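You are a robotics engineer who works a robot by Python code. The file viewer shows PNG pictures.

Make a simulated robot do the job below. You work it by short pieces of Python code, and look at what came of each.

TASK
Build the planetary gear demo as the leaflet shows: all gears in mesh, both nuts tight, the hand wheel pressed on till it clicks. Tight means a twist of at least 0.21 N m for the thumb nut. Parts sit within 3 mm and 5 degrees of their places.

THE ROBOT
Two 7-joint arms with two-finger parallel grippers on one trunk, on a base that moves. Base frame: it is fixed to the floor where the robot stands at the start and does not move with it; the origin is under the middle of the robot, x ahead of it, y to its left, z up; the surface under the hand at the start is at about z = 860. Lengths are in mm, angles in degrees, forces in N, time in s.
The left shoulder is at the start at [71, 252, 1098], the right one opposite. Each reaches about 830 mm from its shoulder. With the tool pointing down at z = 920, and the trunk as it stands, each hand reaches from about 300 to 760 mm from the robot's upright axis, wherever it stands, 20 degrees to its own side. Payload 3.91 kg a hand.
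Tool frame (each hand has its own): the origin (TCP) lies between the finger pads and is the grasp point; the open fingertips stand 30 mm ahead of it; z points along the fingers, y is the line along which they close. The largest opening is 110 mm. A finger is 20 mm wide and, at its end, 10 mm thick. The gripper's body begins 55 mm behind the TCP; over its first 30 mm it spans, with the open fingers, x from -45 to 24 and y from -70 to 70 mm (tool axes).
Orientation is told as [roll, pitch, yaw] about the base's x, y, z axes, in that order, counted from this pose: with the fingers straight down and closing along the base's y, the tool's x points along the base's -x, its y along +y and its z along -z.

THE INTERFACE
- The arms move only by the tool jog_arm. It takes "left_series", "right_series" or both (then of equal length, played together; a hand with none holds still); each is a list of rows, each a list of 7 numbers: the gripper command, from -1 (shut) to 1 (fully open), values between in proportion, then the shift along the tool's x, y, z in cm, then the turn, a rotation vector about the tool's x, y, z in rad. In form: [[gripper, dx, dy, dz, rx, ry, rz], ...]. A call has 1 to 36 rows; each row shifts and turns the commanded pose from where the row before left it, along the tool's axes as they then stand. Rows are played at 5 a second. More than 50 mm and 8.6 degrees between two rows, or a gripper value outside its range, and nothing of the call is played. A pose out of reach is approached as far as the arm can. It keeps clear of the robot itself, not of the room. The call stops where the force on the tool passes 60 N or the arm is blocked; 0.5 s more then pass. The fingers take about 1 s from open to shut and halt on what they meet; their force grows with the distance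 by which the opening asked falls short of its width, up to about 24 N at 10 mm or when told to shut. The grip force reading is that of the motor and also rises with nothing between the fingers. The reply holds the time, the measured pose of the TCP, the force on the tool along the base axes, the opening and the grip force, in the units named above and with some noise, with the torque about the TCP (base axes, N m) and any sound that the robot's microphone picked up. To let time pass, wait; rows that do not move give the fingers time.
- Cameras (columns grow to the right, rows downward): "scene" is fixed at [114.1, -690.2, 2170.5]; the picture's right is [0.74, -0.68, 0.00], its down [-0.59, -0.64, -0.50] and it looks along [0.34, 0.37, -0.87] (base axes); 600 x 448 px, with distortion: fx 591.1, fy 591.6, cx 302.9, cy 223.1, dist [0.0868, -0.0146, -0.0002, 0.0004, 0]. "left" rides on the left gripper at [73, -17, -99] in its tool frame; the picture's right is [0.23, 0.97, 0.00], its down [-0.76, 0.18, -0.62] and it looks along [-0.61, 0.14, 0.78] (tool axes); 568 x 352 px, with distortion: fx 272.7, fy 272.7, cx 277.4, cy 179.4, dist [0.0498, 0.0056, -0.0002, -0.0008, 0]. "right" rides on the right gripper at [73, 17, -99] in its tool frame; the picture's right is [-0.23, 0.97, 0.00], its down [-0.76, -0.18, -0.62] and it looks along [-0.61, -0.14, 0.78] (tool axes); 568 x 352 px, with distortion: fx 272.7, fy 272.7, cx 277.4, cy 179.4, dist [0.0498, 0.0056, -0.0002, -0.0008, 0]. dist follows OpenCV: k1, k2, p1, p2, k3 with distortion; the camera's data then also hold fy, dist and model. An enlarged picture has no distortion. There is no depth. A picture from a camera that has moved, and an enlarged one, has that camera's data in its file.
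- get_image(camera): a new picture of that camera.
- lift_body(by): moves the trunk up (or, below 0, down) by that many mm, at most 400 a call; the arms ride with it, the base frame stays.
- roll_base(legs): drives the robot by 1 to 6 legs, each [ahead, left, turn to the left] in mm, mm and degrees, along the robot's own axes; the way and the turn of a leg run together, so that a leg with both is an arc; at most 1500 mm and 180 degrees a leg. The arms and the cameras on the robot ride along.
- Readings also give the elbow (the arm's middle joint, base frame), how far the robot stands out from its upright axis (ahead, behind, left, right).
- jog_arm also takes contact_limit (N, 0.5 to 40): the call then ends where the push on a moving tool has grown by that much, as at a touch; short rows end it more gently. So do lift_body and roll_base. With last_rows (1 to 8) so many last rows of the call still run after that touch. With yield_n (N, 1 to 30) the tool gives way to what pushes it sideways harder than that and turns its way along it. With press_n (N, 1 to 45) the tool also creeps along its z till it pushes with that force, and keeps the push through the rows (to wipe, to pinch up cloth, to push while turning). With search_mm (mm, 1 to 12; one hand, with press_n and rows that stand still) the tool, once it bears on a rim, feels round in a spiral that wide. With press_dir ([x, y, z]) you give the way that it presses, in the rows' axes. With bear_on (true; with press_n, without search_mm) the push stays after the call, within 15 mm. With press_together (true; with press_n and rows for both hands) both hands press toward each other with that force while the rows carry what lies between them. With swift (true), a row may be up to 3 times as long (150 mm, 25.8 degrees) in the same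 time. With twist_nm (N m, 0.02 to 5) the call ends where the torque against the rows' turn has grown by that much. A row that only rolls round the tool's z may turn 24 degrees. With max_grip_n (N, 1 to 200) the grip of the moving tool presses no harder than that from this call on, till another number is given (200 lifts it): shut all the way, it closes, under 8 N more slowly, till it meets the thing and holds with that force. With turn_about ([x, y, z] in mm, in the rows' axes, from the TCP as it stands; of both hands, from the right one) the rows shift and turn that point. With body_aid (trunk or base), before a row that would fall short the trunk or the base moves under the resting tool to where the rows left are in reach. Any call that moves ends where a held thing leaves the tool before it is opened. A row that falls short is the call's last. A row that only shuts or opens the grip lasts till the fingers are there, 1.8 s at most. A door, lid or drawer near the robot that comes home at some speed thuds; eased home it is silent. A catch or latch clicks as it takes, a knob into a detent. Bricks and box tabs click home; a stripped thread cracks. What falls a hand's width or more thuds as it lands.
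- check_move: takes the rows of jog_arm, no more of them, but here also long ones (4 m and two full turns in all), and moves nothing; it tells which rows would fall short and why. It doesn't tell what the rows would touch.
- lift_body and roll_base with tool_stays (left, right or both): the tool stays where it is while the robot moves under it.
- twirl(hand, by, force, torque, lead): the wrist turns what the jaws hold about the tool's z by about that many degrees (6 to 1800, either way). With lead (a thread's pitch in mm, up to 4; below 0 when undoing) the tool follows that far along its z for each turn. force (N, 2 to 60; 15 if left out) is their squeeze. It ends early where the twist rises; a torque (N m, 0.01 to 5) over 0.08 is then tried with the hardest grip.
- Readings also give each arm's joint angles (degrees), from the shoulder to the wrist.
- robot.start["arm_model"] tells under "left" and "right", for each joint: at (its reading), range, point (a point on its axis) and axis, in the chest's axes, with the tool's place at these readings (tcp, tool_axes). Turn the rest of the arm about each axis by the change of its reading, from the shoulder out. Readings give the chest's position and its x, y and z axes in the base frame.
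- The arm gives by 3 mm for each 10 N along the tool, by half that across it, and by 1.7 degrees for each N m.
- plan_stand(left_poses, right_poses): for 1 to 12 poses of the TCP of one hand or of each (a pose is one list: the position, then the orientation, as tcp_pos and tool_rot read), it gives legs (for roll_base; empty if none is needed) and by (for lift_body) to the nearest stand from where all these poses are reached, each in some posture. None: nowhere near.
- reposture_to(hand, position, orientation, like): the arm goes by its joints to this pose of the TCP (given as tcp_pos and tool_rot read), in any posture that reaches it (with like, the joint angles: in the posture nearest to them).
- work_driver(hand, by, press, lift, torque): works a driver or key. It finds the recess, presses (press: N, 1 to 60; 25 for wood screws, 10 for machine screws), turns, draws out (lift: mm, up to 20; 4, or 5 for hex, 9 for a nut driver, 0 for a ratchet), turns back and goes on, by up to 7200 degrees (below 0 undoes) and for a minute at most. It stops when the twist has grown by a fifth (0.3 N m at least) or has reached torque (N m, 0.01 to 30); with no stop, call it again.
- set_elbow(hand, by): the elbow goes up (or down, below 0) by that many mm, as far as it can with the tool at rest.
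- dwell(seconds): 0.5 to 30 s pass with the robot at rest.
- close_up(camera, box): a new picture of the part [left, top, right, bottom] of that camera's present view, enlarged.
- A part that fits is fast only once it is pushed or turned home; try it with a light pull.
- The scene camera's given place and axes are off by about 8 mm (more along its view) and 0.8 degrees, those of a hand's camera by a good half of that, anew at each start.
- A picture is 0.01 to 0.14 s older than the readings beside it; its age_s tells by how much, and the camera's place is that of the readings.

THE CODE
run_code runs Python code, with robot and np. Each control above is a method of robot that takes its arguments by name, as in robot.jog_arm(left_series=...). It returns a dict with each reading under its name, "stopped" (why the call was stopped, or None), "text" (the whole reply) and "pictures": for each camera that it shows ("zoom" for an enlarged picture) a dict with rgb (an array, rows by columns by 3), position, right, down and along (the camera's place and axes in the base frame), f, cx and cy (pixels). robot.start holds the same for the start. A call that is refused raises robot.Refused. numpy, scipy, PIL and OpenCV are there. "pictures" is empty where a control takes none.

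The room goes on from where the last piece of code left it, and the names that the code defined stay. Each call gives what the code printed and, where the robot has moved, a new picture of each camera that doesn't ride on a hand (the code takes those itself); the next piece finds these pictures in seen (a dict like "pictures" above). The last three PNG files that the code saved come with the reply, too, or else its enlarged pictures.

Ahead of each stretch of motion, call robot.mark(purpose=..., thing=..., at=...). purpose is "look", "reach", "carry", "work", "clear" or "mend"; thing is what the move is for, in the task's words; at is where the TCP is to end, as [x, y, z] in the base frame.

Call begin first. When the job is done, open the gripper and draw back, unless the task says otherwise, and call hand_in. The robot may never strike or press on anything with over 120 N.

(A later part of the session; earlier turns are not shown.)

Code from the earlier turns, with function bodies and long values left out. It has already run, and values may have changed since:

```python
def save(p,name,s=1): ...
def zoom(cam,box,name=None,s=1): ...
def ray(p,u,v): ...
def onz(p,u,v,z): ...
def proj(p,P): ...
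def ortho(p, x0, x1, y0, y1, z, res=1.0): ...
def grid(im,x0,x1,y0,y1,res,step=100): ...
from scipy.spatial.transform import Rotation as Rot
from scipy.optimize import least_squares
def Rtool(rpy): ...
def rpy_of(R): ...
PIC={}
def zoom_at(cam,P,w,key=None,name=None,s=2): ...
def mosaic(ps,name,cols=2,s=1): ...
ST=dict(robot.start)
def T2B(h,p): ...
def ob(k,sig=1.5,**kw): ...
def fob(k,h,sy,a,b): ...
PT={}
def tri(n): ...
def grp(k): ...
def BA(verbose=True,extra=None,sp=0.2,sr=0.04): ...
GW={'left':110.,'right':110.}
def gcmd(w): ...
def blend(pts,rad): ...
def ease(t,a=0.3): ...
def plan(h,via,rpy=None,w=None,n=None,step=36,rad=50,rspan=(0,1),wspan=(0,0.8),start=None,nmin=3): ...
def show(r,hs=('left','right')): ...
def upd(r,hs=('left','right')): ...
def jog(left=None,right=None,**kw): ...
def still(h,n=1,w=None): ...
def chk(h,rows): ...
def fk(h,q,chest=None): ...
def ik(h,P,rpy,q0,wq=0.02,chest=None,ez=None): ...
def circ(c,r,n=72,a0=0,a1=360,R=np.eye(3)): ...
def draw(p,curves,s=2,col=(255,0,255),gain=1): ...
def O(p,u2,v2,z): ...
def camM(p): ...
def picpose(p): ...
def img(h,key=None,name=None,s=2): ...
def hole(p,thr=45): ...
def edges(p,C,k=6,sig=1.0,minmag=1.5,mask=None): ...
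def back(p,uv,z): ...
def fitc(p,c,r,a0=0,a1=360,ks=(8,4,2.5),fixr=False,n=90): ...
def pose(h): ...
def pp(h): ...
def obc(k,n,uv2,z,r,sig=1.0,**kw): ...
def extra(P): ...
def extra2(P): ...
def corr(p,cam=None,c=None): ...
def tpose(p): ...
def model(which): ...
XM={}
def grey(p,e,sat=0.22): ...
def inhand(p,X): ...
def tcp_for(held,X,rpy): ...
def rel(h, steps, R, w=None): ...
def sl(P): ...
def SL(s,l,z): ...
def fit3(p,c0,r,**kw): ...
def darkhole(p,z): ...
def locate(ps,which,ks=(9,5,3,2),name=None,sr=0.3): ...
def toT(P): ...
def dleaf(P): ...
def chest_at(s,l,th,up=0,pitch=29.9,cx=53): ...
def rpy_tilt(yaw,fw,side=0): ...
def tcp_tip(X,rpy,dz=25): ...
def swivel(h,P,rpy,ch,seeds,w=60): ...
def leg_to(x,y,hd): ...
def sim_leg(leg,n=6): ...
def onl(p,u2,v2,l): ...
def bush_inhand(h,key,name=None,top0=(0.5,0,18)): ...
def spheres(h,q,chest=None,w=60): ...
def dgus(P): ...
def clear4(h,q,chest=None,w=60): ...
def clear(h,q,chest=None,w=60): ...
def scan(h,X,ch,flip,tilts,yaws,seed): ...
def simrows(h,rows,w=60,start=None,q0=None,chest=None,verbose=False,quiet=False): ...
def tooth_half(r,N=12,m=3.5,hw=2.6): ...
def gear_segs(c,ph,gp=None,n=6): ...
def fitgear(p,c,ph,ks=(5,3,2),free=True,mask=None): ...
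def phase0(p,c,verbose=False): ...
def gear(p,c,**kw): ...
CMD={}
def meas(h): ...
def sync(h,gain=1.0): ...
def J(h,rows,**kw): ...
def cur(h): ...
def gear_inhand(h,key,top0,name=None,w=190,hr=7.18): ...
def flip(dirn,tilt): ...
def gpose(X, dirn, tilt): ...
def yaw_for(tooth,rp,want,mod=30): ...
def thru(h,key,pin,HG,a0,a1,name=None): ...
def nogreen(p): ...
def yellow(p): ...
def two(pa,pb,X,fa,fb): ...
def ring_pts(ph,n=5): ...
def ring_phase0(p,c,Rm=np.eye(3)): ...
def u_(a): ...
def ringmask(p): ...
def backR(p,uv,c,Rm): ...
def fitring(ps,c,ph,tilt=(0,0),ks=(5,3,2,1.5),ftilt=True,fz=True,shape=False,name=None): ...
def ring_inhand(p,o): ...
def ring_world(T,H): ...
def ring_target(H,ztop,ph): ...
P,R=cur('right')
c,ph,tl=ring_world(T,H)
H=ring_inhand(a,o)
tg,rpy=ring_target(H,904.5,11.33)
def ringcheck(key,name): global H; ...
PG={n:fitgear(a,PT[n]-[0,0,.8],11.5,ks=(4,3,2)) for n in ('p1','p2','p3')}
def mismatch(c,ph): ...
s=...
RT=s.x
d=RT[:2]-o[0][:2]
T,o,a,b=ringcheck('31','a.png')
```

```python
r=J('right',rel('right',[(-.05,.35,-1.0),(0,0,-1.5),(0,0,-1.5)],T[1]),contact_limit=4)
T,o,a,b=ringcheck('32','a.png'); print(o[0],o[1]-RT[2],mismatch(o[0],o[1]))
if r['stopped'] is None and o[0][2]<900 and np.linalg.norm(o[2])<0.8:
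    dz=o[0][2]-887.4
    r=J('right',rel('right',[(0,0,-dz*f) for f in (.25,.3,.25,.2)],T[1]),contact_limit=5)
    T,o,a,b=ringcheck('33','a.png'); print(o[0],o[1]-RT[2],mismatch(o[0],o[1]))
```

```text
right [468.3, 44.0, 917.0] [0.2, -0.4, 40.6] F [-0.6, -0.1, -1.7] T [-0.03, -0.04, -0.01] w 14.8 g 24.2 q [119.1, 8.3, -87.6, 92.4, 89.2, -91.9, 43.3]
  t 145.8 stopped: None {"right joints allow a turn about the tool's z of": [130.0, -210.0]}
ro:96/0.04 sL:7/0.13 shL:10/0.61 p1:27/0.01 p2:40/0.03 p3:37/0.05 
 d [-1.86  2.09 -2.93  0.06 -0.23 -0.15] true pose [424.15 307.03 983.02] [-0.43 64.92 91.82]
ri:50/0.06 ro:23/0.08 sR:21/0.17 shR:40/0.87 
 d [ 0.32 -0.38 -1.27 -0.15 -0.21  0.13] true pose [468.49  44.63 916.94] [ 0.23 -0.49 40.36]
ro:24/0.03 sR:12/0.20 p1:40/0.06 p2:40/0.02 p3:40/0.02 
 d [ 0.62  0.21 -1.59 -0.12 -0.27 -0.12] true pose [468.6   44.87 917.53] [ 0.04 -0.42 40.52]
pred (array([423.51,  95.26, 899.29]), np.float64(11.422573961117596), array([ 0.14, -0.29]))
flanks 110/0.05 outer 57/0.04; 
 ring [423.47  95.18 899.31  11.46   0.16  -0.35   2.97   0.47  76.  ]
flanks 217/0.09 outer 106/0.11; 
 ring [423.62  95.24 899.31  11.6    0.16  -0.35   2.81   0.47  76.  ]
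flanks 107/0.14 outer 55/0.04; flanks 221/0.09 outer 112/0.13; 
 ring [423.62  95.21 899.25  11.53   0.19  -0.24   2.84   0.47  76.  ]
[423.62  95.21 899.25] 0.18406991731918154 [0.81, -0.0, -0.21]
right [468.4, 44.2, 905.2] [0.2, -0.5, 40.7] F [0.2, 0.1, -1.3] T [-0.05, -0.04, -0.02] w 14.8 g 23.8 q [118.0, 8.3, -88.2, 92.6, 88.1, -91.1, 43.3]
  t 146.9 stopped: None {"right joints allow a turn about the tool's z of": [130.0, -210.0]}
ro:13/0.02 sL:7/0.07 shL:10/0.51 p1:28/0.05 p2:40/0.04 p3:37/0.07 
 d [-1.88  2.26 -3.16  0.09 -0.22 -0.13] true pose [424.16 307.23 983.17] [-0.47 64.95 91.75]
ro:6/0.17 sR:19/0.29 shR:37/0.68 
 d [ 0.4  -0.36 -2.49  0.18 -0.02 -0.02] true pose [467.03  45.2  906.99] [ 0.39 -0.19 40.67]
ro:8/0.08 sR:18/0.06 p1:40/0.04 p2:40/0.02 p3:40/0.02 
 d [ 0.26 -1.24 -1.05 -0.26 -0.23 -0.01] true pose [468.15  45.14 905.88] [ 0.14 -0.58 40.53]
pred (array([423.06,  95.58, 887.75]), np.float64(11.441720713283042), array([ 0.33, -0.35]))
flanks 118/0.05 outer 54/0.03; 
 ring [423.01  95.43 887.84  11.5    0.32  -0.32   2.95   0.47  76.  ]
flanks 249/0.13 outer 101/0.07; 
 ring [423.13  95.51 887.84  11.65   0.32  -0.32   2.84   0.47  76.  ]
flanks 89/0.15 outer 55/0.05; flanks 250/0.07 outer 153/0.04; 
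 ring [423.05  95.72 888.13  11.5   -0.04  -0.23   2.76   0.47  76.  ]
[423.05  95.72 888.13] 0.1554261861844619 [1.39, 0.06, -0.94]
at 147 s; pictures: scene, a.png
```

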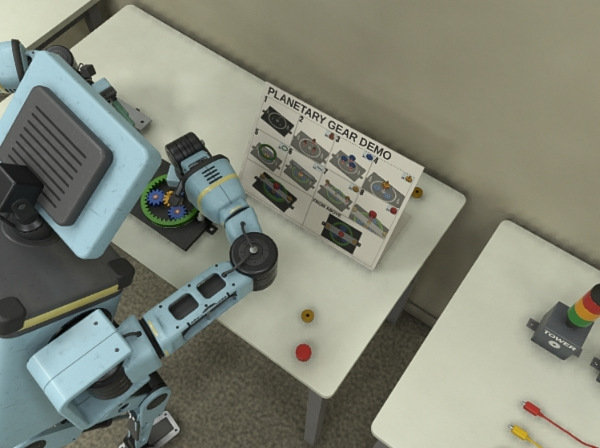

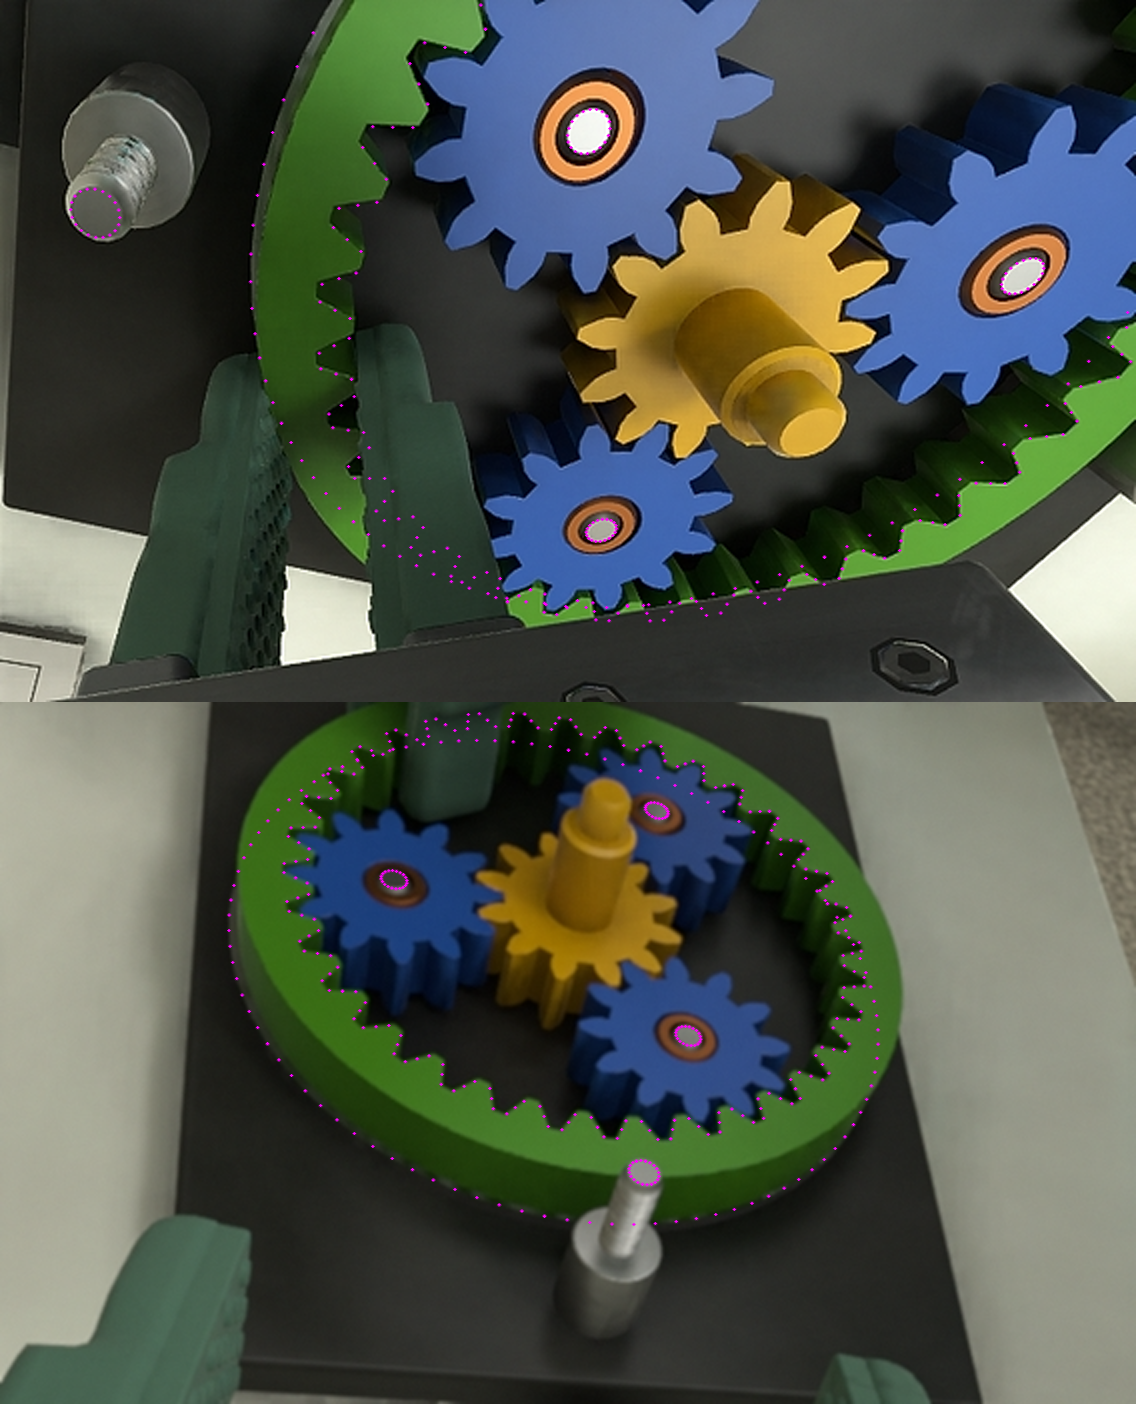

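```python
robot.mark(purpose="clear",thing="ring gear",at=[466,-358,930])
p=PIC['R13_n1']; c=fitc(p,O(p,489,363,875),4.2); print('nut1',c)
N1=np.array([466.3,-358.3,875])
GW['right']=25
rows=still('right',2)+plan('right',[T[0]+[0,0,80],[N1[0],N1[1],985],[N1[0],N1[1],930]],[0,0,60],w=48,start=(T[0],CMD['right'][1]),rad=35,rspan=(.2,.9),wspan=(.25,.7),step=42)
r=J('right',rows); pp('right')
a=zoom_at('right',N1-[0,0,4],130,'R34_n1','b.png')
for k,n,r0 in (('L9_h1',PT['h1'],4.5),('L9_hc',PT['hc'],8.6),('L9_h2',2*PT['hc']-PT['h1'],4.5)): print(k,fitc(PIC[k],n,r0,ks=(16,10,5,3)))
BC=PT['hc'].copy(); G=BC+25*u_(101.2)
robot.mark(purpose="reach",thing="bar",at=[float(G[0]),float(G[1]),897])
rows=plan('left',[[G[0],G[1],975],[G[0],G[1],945]],[0,0,101.2],w=64,start=cur('left'),rad=30,rspan=(0,.9)); simrows('left',rows); chk('left',rows)
r=J('left',rows); pp('left'); img('left','L34_full','a.png')
z=zoom_at('scene',PT['pc'],100,'S17_plate','c.png')
```

```text
nut1 (array([ 466.88, -361.28,  875.  ]), np.float64(4.181119791035188), np.float64(0.036760811263958804), 90)
right [466.1, -359.4, 928.9] [-0.1, -0.1, 60.2] F [0.2, 0.1, -0.1] T [-0.01, 0.04, -0.01] w 48.9 g 0.0 q [115.1, 69.0, -80.7, 111.1, 90.0, -95.1, -18.4]
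  t 151.5 stopped: None {"right joints allow a turn about the tool's z of": [190.0, -150.0]}
right campose [ 467.15 -357.15  928.62] [-0.03 -0.14 60.19]
L9_h1 (array([513.65, 353.13, 876.54]), np.float64(4.813106213373033), np.float64(0.03504988402364262), 90)
L9_hc (array([494.79, 445.77, 876.54]), np.float64(8.978675150818436), np.float64(0.05751010293787662), 90)
L9_h2 (array([475.85, 538.28, 876.54]), np.float64(4.809579373779654), np.float64(0.08194003095784153), 90)
sim: max ik err 0.0, min leaflet 298 (row 0, sphere 32), wall 262, table 78 q end [124.  73. -89.  97.  92. -95. 126.] el [ -243. -1027.  1109.]
left 14 every row is in reach
left [492.1, 471.9, 946.6] [0.0, 0.0, 101.3] F [-0.4, 0.4, 0.7] T [-0.01, -0.01, -0.02] w 65.0 g 0.1 q [121.9, 72.7, -86.2, 97.1, 91.4, -95.6, 126.1]
  t 154.7 stopped: None {"left joints allow a turn about the tool's z of": [290.0, -40.0]}
left campose [490.32 472.31 947.67] [  0.17   0.06 101.35]
at 155 s; pictures: scene, b.png, a.png, c.png
```

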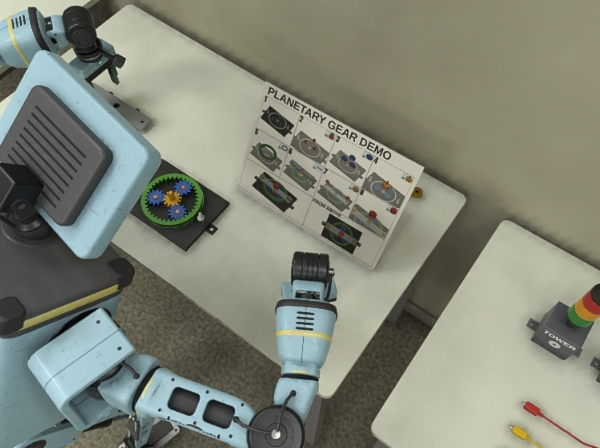

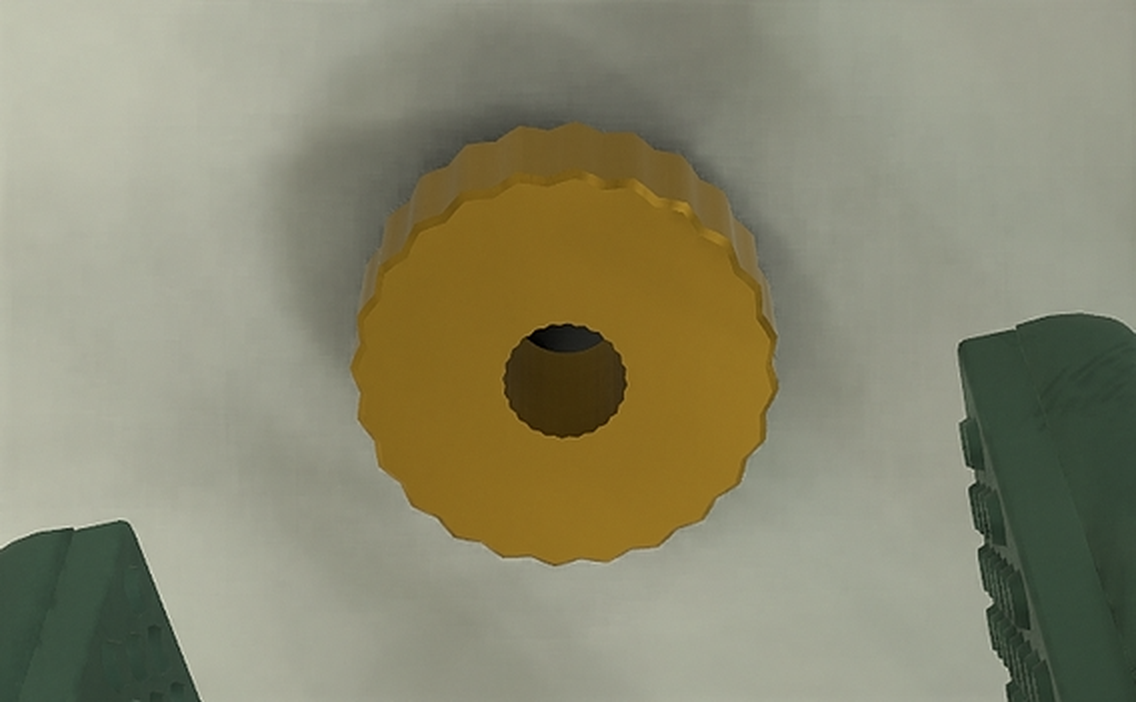

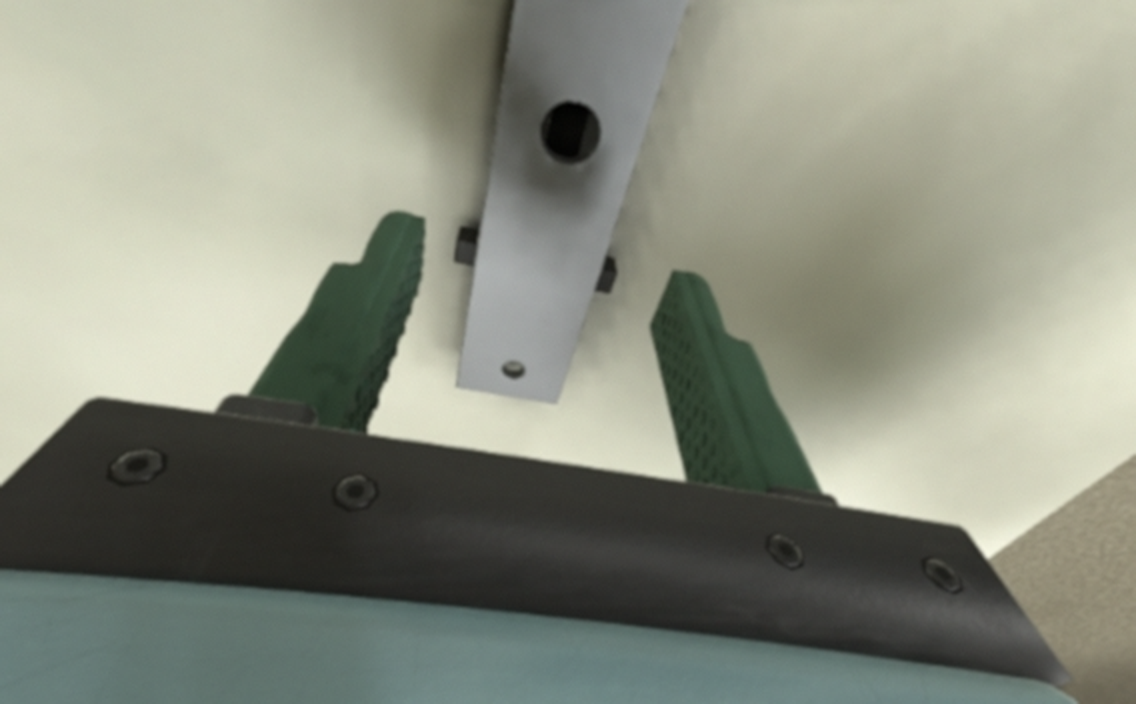

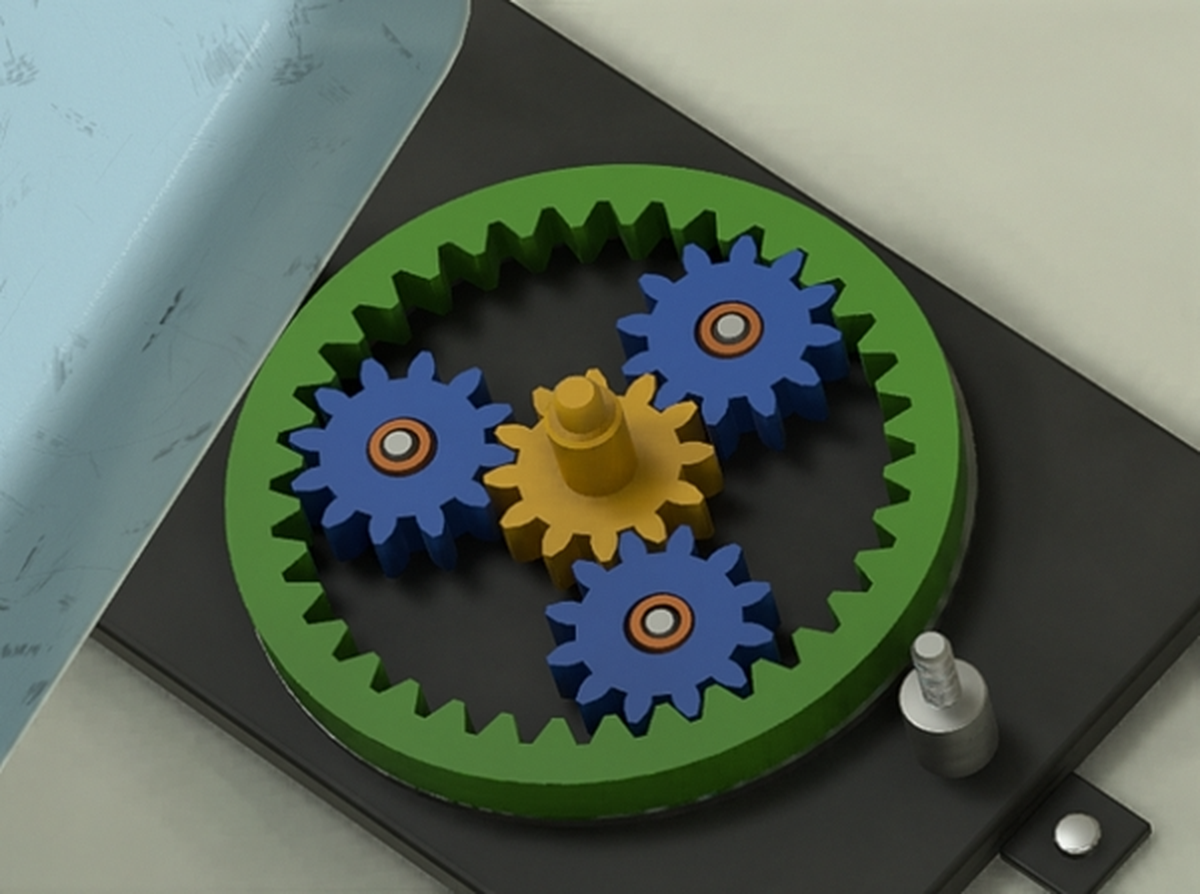

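```python
F=PIC['L34_full']
def barfit(key,c0,e0,name=None,ks=(14,8,4,2)):
    a=zoom_at('left',c0,190,key+'_hc'); b=zoom_at('left',e0,95,key+'_h2')
    c=fitc(a,c0,9.0,ks=ks); e=fitc(b,e0,4.8,ks=ks); print(c,e,np.linalg.norm(c[0]-e[0]))
    o=corr(a)['position']; k=95.07/np.linalg.norm(c[0]-e[0]); C,E=o+(c[0]-o)*k,o+(e[0]-o)*k
    print('centre',C,'angle',np.degrees(np.arctan2(*(E-C)[1::-1])),'r',c[1]*k,e[1]*k)
    if name: mosaic([draw(a,[circ(C,c[1]*k),circ(C-[0,0,6],c[1]*k)]),draw(b,[circ(E,e[1]*k),circ(E-[0,0,6],e[1]*k)])],name,1)
    return C,E,a
C,E,a=barfit('L34',O(F,571,133,876.5),O(F,513,369,876.5),'a.png')
for uv in ((512,10),(685,10),(457,385),(557,402),(456,228),(456,262),(616,260),(612,292)):
    d=O(F,*uv,C[2])-C; print(uv,round(d@u_(101.3),1),round(d@u_(11.3),1))
```

```text
(array([493.7 , 446.74, 876.5 ]), np.float64(9.056158229630038), np.float64(0.07045100521997405), 88) (array([475.19, 540.07, 876.5 ]), np.float64(4.966299416042395), np.float64(0.03487791246021699), 90) 95.14942085278436
centre [493.72 446.7  876.64] angle 101.21716757153575 r 9.048599089457653 4.9621540651693214
(512, 10) -26.2 22.5
(685, 10) -36.2 -21.7
(457, 385) 108.1 21.7
(557, 402) 108.4 -21.2
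(456, 228) 37.9 30.1
(456, 262) 50.7 28.7
(616, 260) 37.4 -25.8
(612, 292) 50.3 -28.2
at 155 s; pictures: a.png
```

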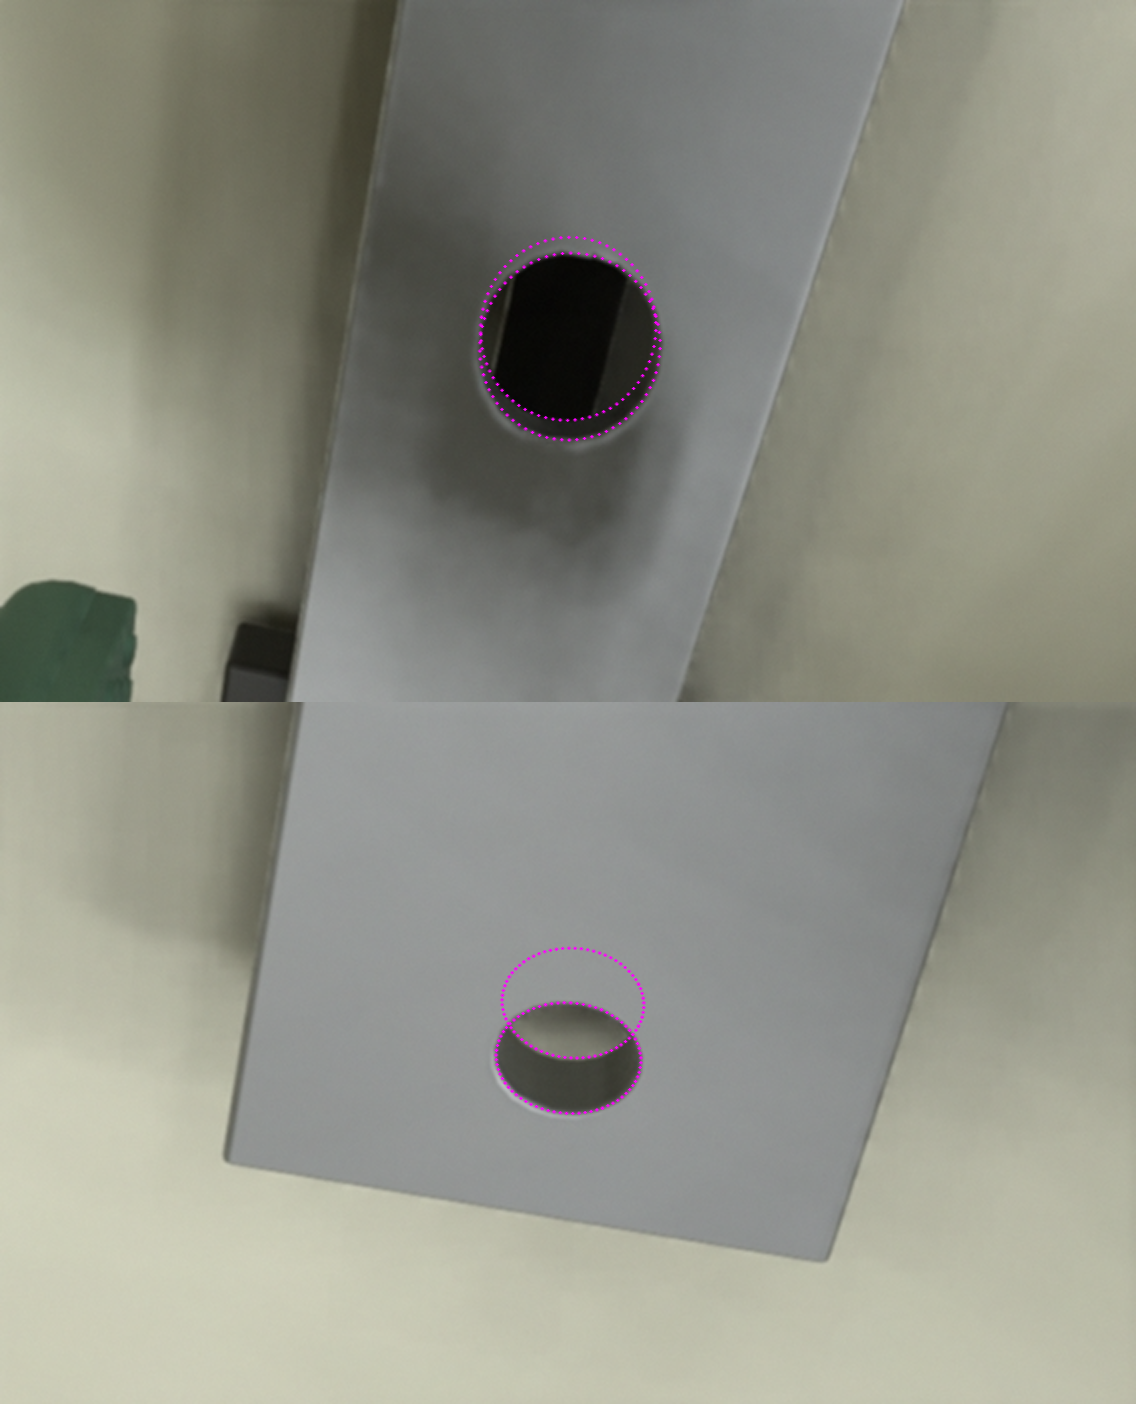

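```python
G=C+2*u_(101.2); T=pose('left')
r=J('left',plan('left',[G+[0,0,45],G+[0,0,23.5]],[0.1,0.05,101.22],start=T,n=6)); P,R=pp('left')
def bar_in(h,key,C0,ang,name=None,ks=(10,6,3,2)):
    p=zoom_at(h,C0,300,key); x=np.array([*C0,ang],float); m=nogreen(p)
    for k in ks:
        t=np.linspace(-55,60,80)[:,None]
        E=[edges(p,x[:3]+t*u_(x[3])+s_*BW*u_(x[3]-90),k) for s_ in (-1,1)]+[edges(p,circ(x[:3],9.05),k)]
        E=[e[m[e[:,1].round().astype(int),e[:,0].round().astype(int)]] for e in E]
        def f(x,rep=False):
            v=[(back(p,E[i],x[2])-x[:3])@u_(x[3]-90)-s_*BW for i,s_ in enumerate((-1,1))]+[np.linalg.norm(back(p,E[2],x[2])-x[:3],axis=1)-9.05]
            if rep: print([(len(a),round(np.median(a),2),round(np.median(abs(a)),2)) for a in v])
            return np.concatenate(v)
        x=least_squares(f,x,loss='cauchy',f_scale=0.05*k).x
    f(x,True); print('bar',x,'in hand',inhand(p,x[:3]))
    if name: save(draw(p,[x[:3]+t[::2]*u_(x[3])+s_*BW*u_(x[3]-90) for s_ in (-1,1)]+[circ(x[:3],9.05)]),name)
    return x,p
t=np.linspace(-20,45,60)[:,None]; a=PIC['L34_hc']
ws=[np.median((back(a,edges(a,C+t*u_(101.22)+s_*22*u_(11.22),5),C[2])-C)@u_(11.22)) for s_ in (-1,1)]; print(ws); BW=(ws[1]-ws[0])/2
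x,p=bar_in('left','L35_bar',C,101.22,'a.png')
```

```text
left [497.8, 448.2, 898.5] [0.0, 0.0, 101.3] F [0.7, -0.6, -0.4] T [0.01, -0.03, 0.01] w 65.0 g 0.0 q [119.7, 70.8, -91.3, 99.1, 89.8, -88.5, 129.7]
  t 156.2 stopped: None {"left joints allow a turn about the tool's z of": [300.0, -40.0]}
left campose [495.4  448.5  898.34] [  0.25   0.03 101.42]
[np.float64(-21.55028385701356), np.float64(22.24697788878195)]
[(73, np.float64(-0.03), np.float64(0.07)), (46, np.float64(0.0), np.float64(0.14)), (70, np.float64(-0.02), np.float64(0.08))]
bar [494.13 447.22 874.12 101.46] in hand [ 0.99  1.4  24.23]
at 156 s; pictures: scene, a.png
```

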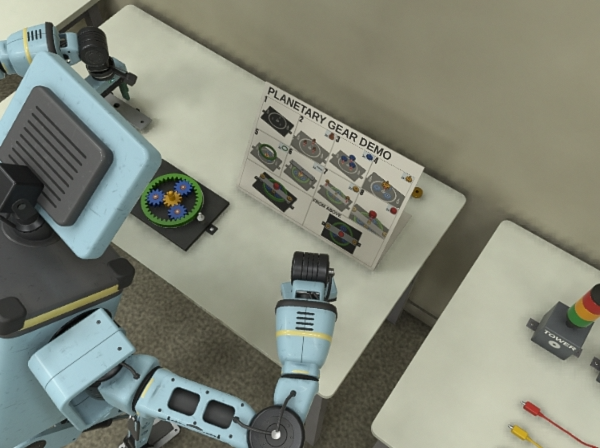

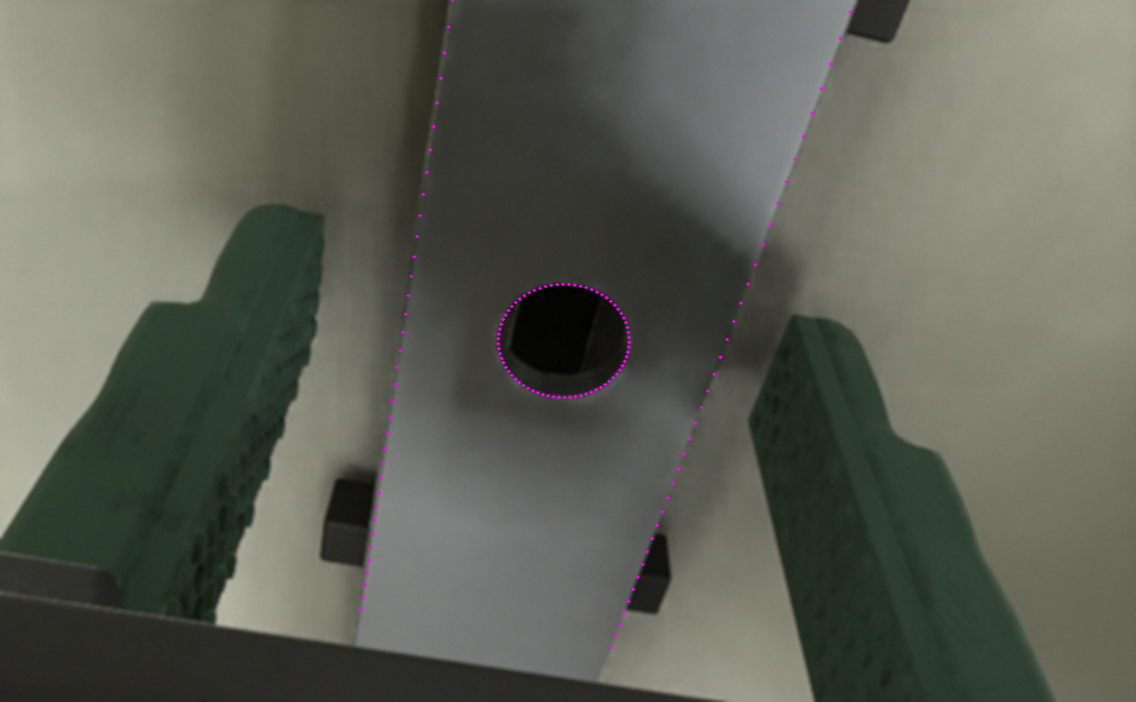

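```python
r=J('left',still('left',1,0)); P,R=pose('left')
x,p=bar_in('left','L36_bar',P+R@[1,0,24.2],rpy_of(R)[2]); HBar=inhand(p,x[:3]); ax=R.T@u_(x[3]); dn=R.T@[0,0,-1.]
e0=rpy_of(meas('left')[1]); rpy=yaw_for(ax,[e0[0],e0[1],101.2],101.15,360); tg=tcp_for(HBar,[*PT['pc'][:2],930],rpy); print(rpy,tg)
if 40<ST['left_width']<45:
    robot.mark(purpose="carry",thing="bar",at=[float(tg[0]),float(tg[1]),920]); P,R=cur('left')
    r=J('left',plan('left',[[P[0],P[1],980],[tg[0],tg[1],985],tg],rpy,start=(P,R),rad=35,step=30)); P,R=pp('left')
    img('left','L37_full','a.png')
    x,p=bar_in('left','L37_bar',P+R@HBar,rpy_of(R)[2],'b.png')
    z=zoom_at('scene',PT['pc']+[10,-30,20],110,'S18_plate','c.png')
```

```text
left [496.5, 448.4, 898.5] [0.1, 0.0, 101.3] F [0.4, -0.3, 0.4] T [-0.01, 0.06, -0.03] w 43.8 g 24.9 q [119.7, 70.9, -91.2, 99.1, 89.8, -88.6, 129.7]
  t 157.3 stopped: None {'left_mean force': [0.15, -0.07, -0.16], 'right_mean force': [0.11, -0.02, -0.13], "left joints allow a turn about the tool's z of": [300.0, -40.0]}
[(66, np.float64(-0.0), np.float64(0.06)), (46, np.float64(0.04), np.float64(0.1)), (72, np.float64(-0.14), np.float64(0.14))]
bar [495.98 447.05 874.33 101.39] in hand [ 2.1  -0.09 23.14]
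[np.float64(0.135863110464984), np.float64(0.0307769457600843), np.float64(101.08912267022)] [423.61  97.25 953.14]
left [424.6, 94.8, 956.5] [0.0, 0.1, 100.8] F [-0.2, -0.5, -1.0] T [0.0, -0.02, -0.01] w 43.8 g 24.3 q [164.7, 15.5, -132.2, 115.8, 125.6, -53.3, 172.4]
  t 162.1 stopped: None {"left joints allow a turn about the tool's z of": [360.0, 0.0]}
left campose [423.    96.16 955.54] [  0.08  -0.09 100.88]
[(67, np.float64(0.01), np.float64(0.04)), (38, np.float64(0.11), np.float64(0.13)), (68, np.float64(-0.01), np.float64(0.1))]
bar [423.42  93.95 932.5  100.81] in hand [ 2.28 -0.02 23.03]
at 162 s; pictures: scene, a.png, b.png, c.png
```

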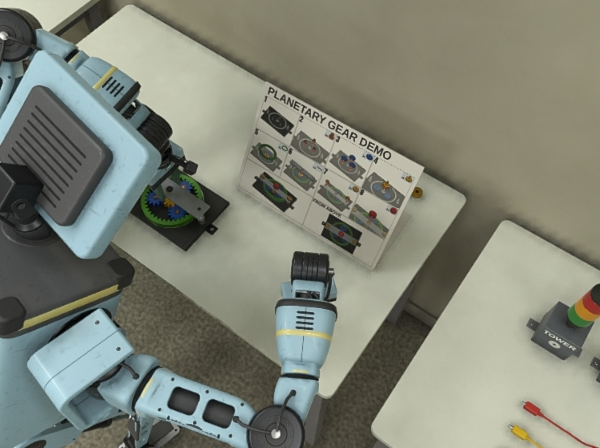

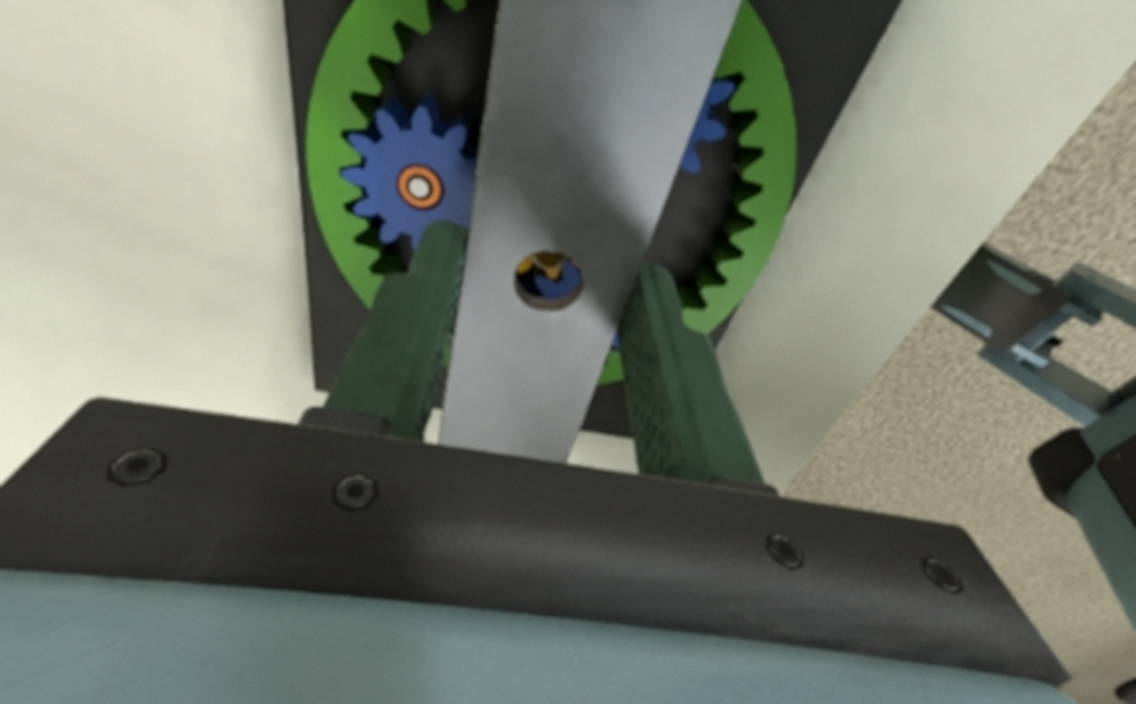

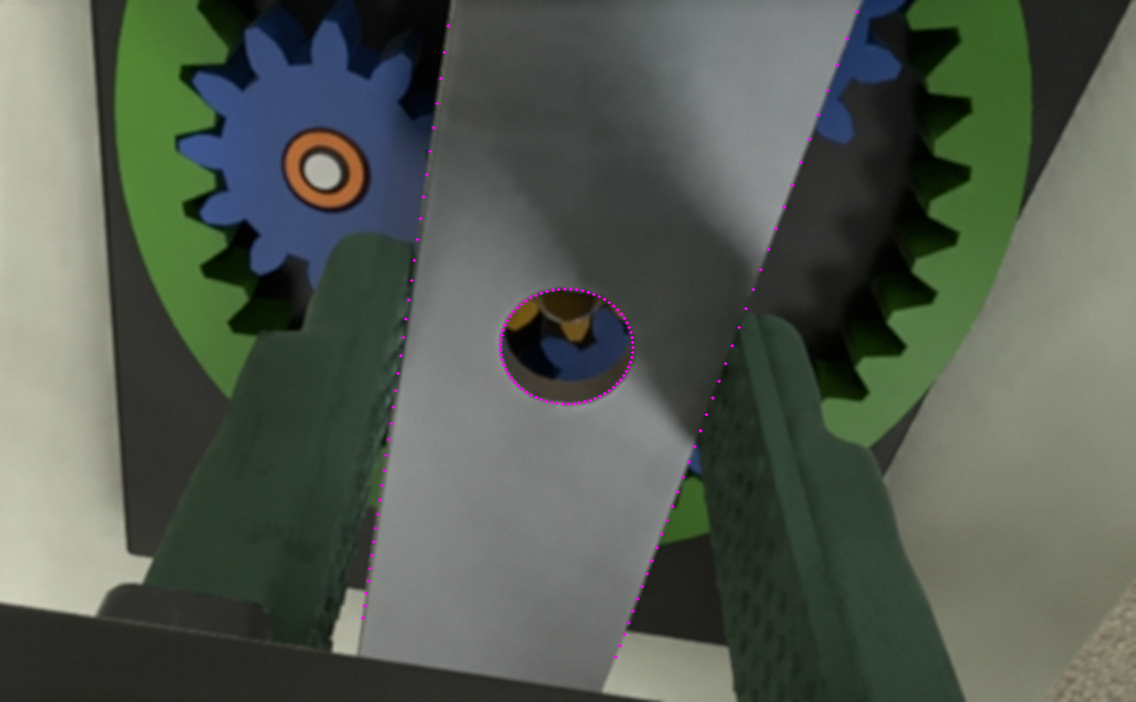

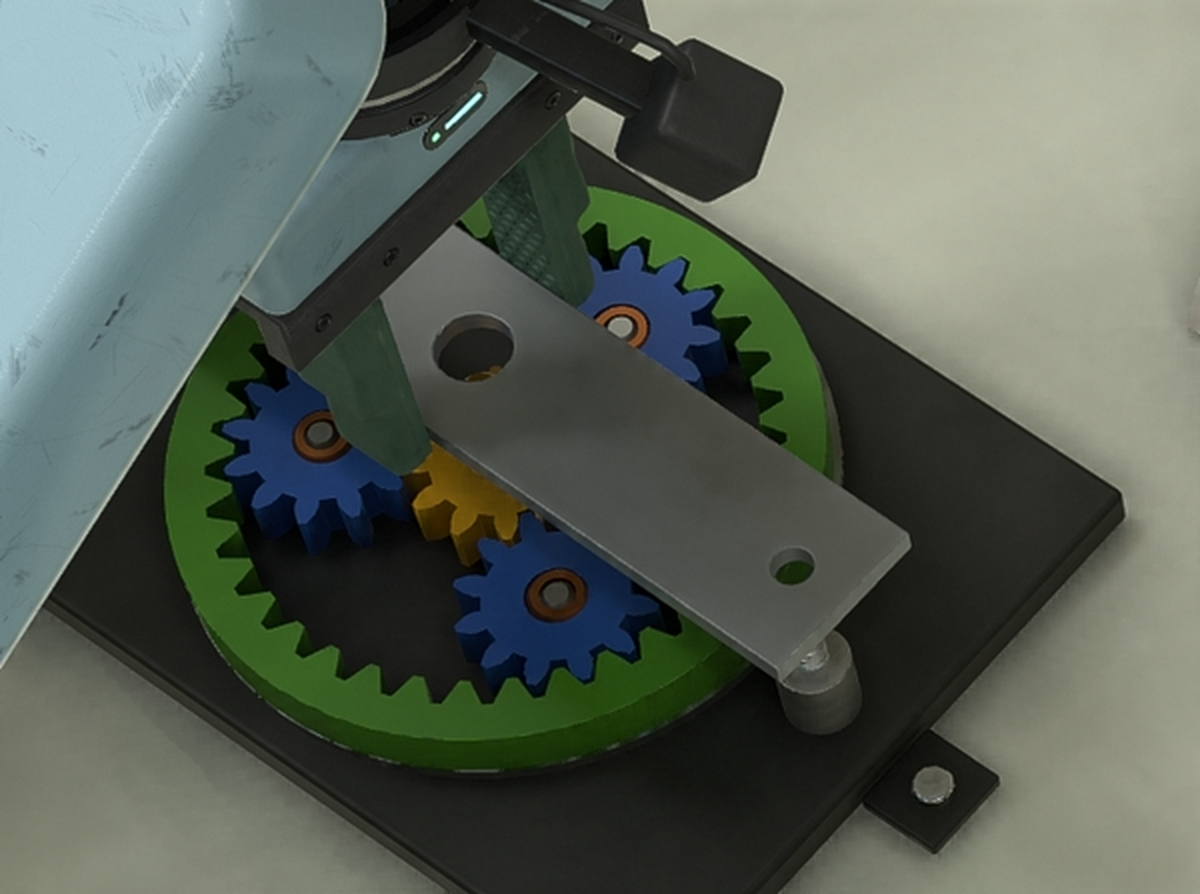

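```python
def scene_local(z,pins):
    d=np.zeros(6); obs=[]
    for n in pins:
        c=fitc(z,PT[n],2.9,ks=(3,2,2)); obs.append((n,proj(corr(z),c[0])[0]))
    def f(x):
        z['d']=np.array([x[0],x[1],0,0,0,0]); return np.concatenate([proj(corr(z),PT[n])[0]-uv for n,uv in obs])
    s=least_squares(f,[0,0]); print('scene shift',s.x,f(s.x)); return z['d']
SD=scene_local(PIC['S17_plate'],['p1','p2','p3','sR'])
o=fitring([PIC['S17_plate']],[423.2,95.6,887.6],11.5,ks=(3,2,1.5),fz=False,ftilt=False); XM['gr']=(o[0],76.0,360)
sunT=fitc(PIC['S17_plate'],[424.2,95.2,915.6],3.9,ks=(3,2)); print('sun top',sunT)
def barcheck(key,name):
    global HBar
    a=zoom('left',[110,0,450,211]); a['cam']='left'; T=locate(a,['gr','p1'],ks=(9,5,3,2),sr=0.15)
    z=zoom_at('scene',PT['pc']+[10,-30,20],100,key); z['d']=SD
    X0=T[0]+T[1]@HBar; b=zoom_at('left',X0,110); b['d']=a['d']
    X,_,_=two(b,z,X0,lambda p,X:fitc(p,X,9.05,ks=(6,3,2)),lambda p,X:fitc(p,X,9.05,ks=(3,2)))
    t=T[1]@ax; h=fitc(z,X-95.07*t,4.9,ks=(3,2))
    print('pred',X0,'centre',X,'off',(X-PT['pc'])[:2],'right hole off',h[0]-PT['sR'],h[1:],'angle',np.degrees(np.arctan2(*(X-h[0])[1::-1])),np.degrees(np.arctan2(t[1],t[0])),'slope',np.degrees(t[2]))
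    mosaic([draw(z,[circ(X,9.05,30),circ(h[0],4.9,20),circ(PT['sR'],3,12)],s=1),draw(b,[circ(X,9.05),circ(sunT[0],4)],s=1)],name,2,1)
    return T,X,h[0]
T,X,h=barcheck('S19','a.png')
```

```text
scene shift [0.46 0.08] [ 0.66  0.16 -0.21  0.06 -0.3  -0.03 -0.13 -0.18]
flanks 273/0.19 outer 149/0.11; 
 ring [423.05  95.6  887.6   11.56   0.    -0.     2.94   0.47  76.  ]
sun top (array([424.24,  94.71, 915.6 ]), np.float64(3.9213121341819455), np.float64(0.05460136603146548), 87)
gr:174/0.03 p1:40/0.03 
 d [-1.59 -0.56 -1.08 -0.06 -0.04  0.23] true pose [424.93  95.9  956.11] [  0.21  -0.12 100.68]
(array([424.91,  93.98, 932.72]), np.float64(9.192452634944175), np.float64(0.04405430152362655), 65) (array([425.07,  92.86, 932.72]), np.float64(9.00993446614916), np.float64(0.06932161936994774), 90) miss [np.float64(0.49), np.float64(0.49)]
pred [425.31  93.89 932.96] centre [425.05  93.43 932.72] off [ 1.01 -1.75] right hole off [ 0.2  -2.59 23.05] (np.float64(4.738727636479668), np.float64(0.050113803721575145), 84) angle 100.57859137943409 100.73641409838194 slope 0.1813118972336402
at 162 s; pictures: a.png
```

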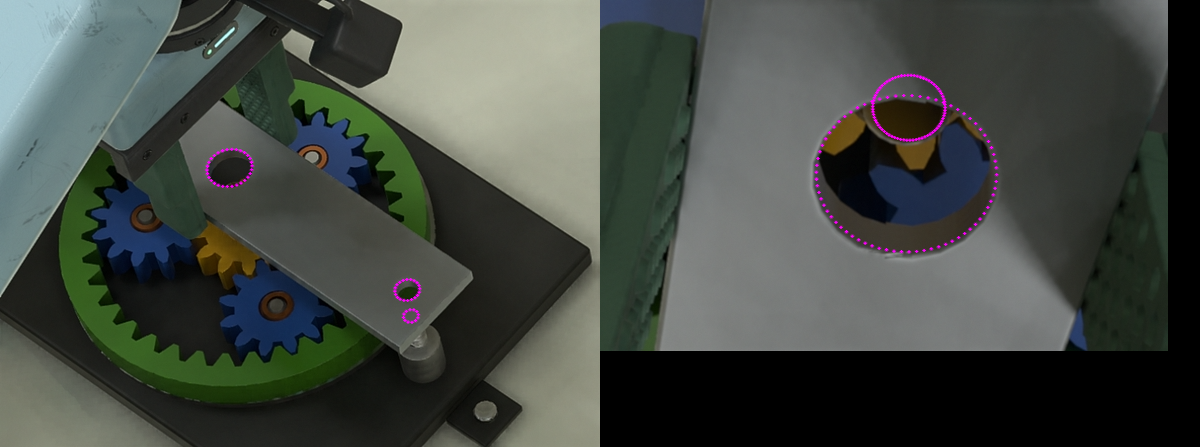

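```python
rows=rel('left',[(-.5,.8,-4,.2),(-.5,.8,-6,.2),(0,0,-4.5)],T[1]); chk('left',rows+rel('left',[(0,0,-23)],T[1]))
r=J('left',rows)
T,X,h=barcheck('S20','a.png')
```

```text
left 4 every row is in reach
left [422.5, 97.0, 941.4] [0.0, 0.0, 101.3] F [-0.4, -1.2, -1.1] T [0.0, -0.01, 0.01] w 43.8 g 23.5 q [164.9, 13.8, -134.9, 116.4, 125.9, -49.9, 172.4]
  t 163.2 stopped: None {"left joints allow a turn about the tool's z of": [360.0, 0.0]}
gr:182/0.03 p1:40/0.06 
 d [-1.76 -0.29 -1.1  -0.05 -0.05  0.19] true pose [424.49  97.38 941.95] [  0.2   -0.16 101.18]
(array([424.57,  95.43, 918.66]), np.float64(9.220614591146205), np.float64(0.04772454525437553), 71) (array([424.7 ,  94.53, 918.66]), np.float64(9.010237606225385), np.float64(0.03944506073737131), 90) miss [np.float64(0.39), np.float64(0.39)]
pred [424.89  95.38 918.8 ] centre [424.69  94.99 918.66] off [ 0.64 -0.2 ] right hole off [ 0.57 -0.69  8.92] (np.float64(4.762901496163036), np.float64(0.056937558873496386), 90) angle 101.05577070406343 101.23617810818094 slope 0.2258842508543151
at 163 s; pictures: scene, a.png
```

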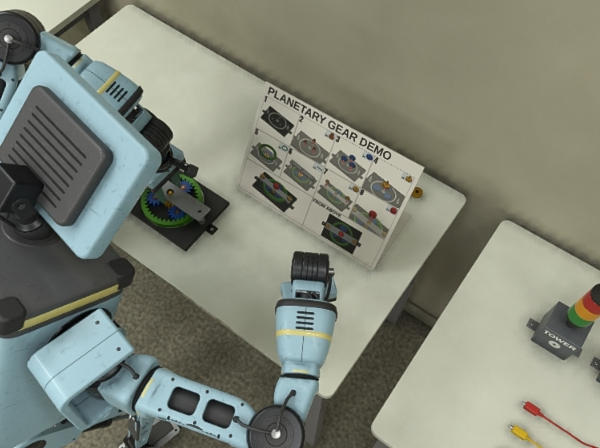

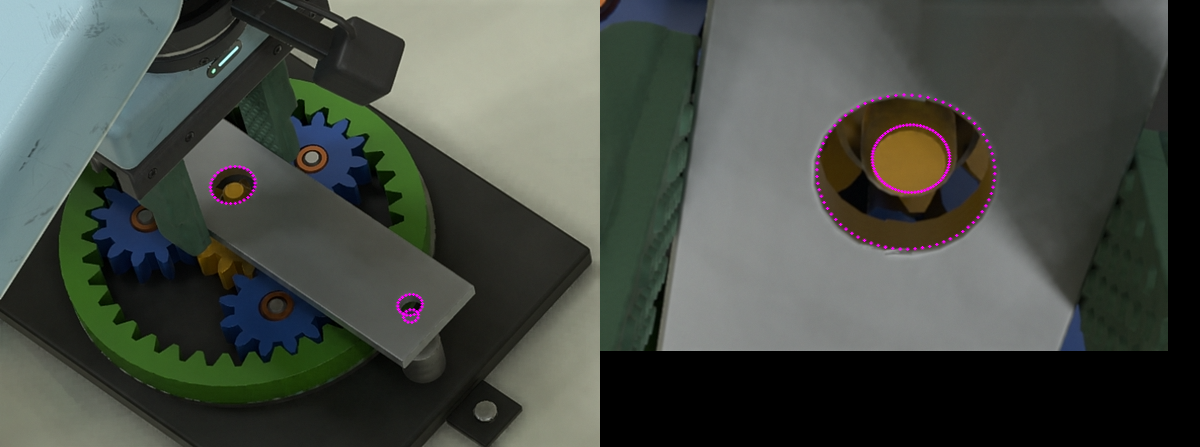

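```python
r=J('left',rel('left',[(-.55,.3,-1.5),(0,0,-2),(0,0,-2),(0,0,-2.5),(0,0,-4),(0,0,-5),(0,0,-4),(0,0,-2.4)],T[1]),contact_limit=5)
T,X,h=barcheck('S21','a.png'); save(PIC['S21'],'b.png',2)
```

```text
left [423.1, 97.3, 918.9] [0.0, 0.0, 101.3] F [-0.3, -0.5, -0.1] T [0.0, -0.01, 0.01] w 43.8 g 23.8 q [164.1, 10.8, -138.4, 116.8, 125.7, -44.8, 172.5]
  t 165.5 stopped: stopped in row 8 (left hand): the force on the tool changed by as much as was asked; the commanded pose now lies on the row's line, as far along as the tool got {"left joints allow a turn about the tool's z of": [360.0, -10.0], 'stopped in row 8 (left hand)': "the force on the tool changed by as much as was asked; the commanded pose now lies on the row's line, as far along as the tool got"}
gr:167/0.03 p1:40/0.05 
 d [-2.1  -1.45 -1.45 -0.04 -0.03  0.25] true pose [423.83  97.82 919.63] [  0.2   -0.11 101.14]
(array([424.18,  95.78, 896.22]), np.float64(9.077334200891704), np.float64(0.027824286977203627), 51) (array([424.25,  95.24, 896.22]), np.float64(9.174957449734247), np.float64(0.06341055259018802), 67) miss [np.float64(0.24), np.float64(0.24)]
pred [424.23  95.8  896.48] centre [424.24  95.52 896.21] off [0.2  0.33] right hole off [  0.11   0.16 -13.44] (np.float64(4.008082249575417), np.float64(0.08531230968175096), 68) angle 101.07745960583888 101.19623453455682 slope 0.17005481744234988
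at 166 s; pictures: scene, a.png, b.png
```

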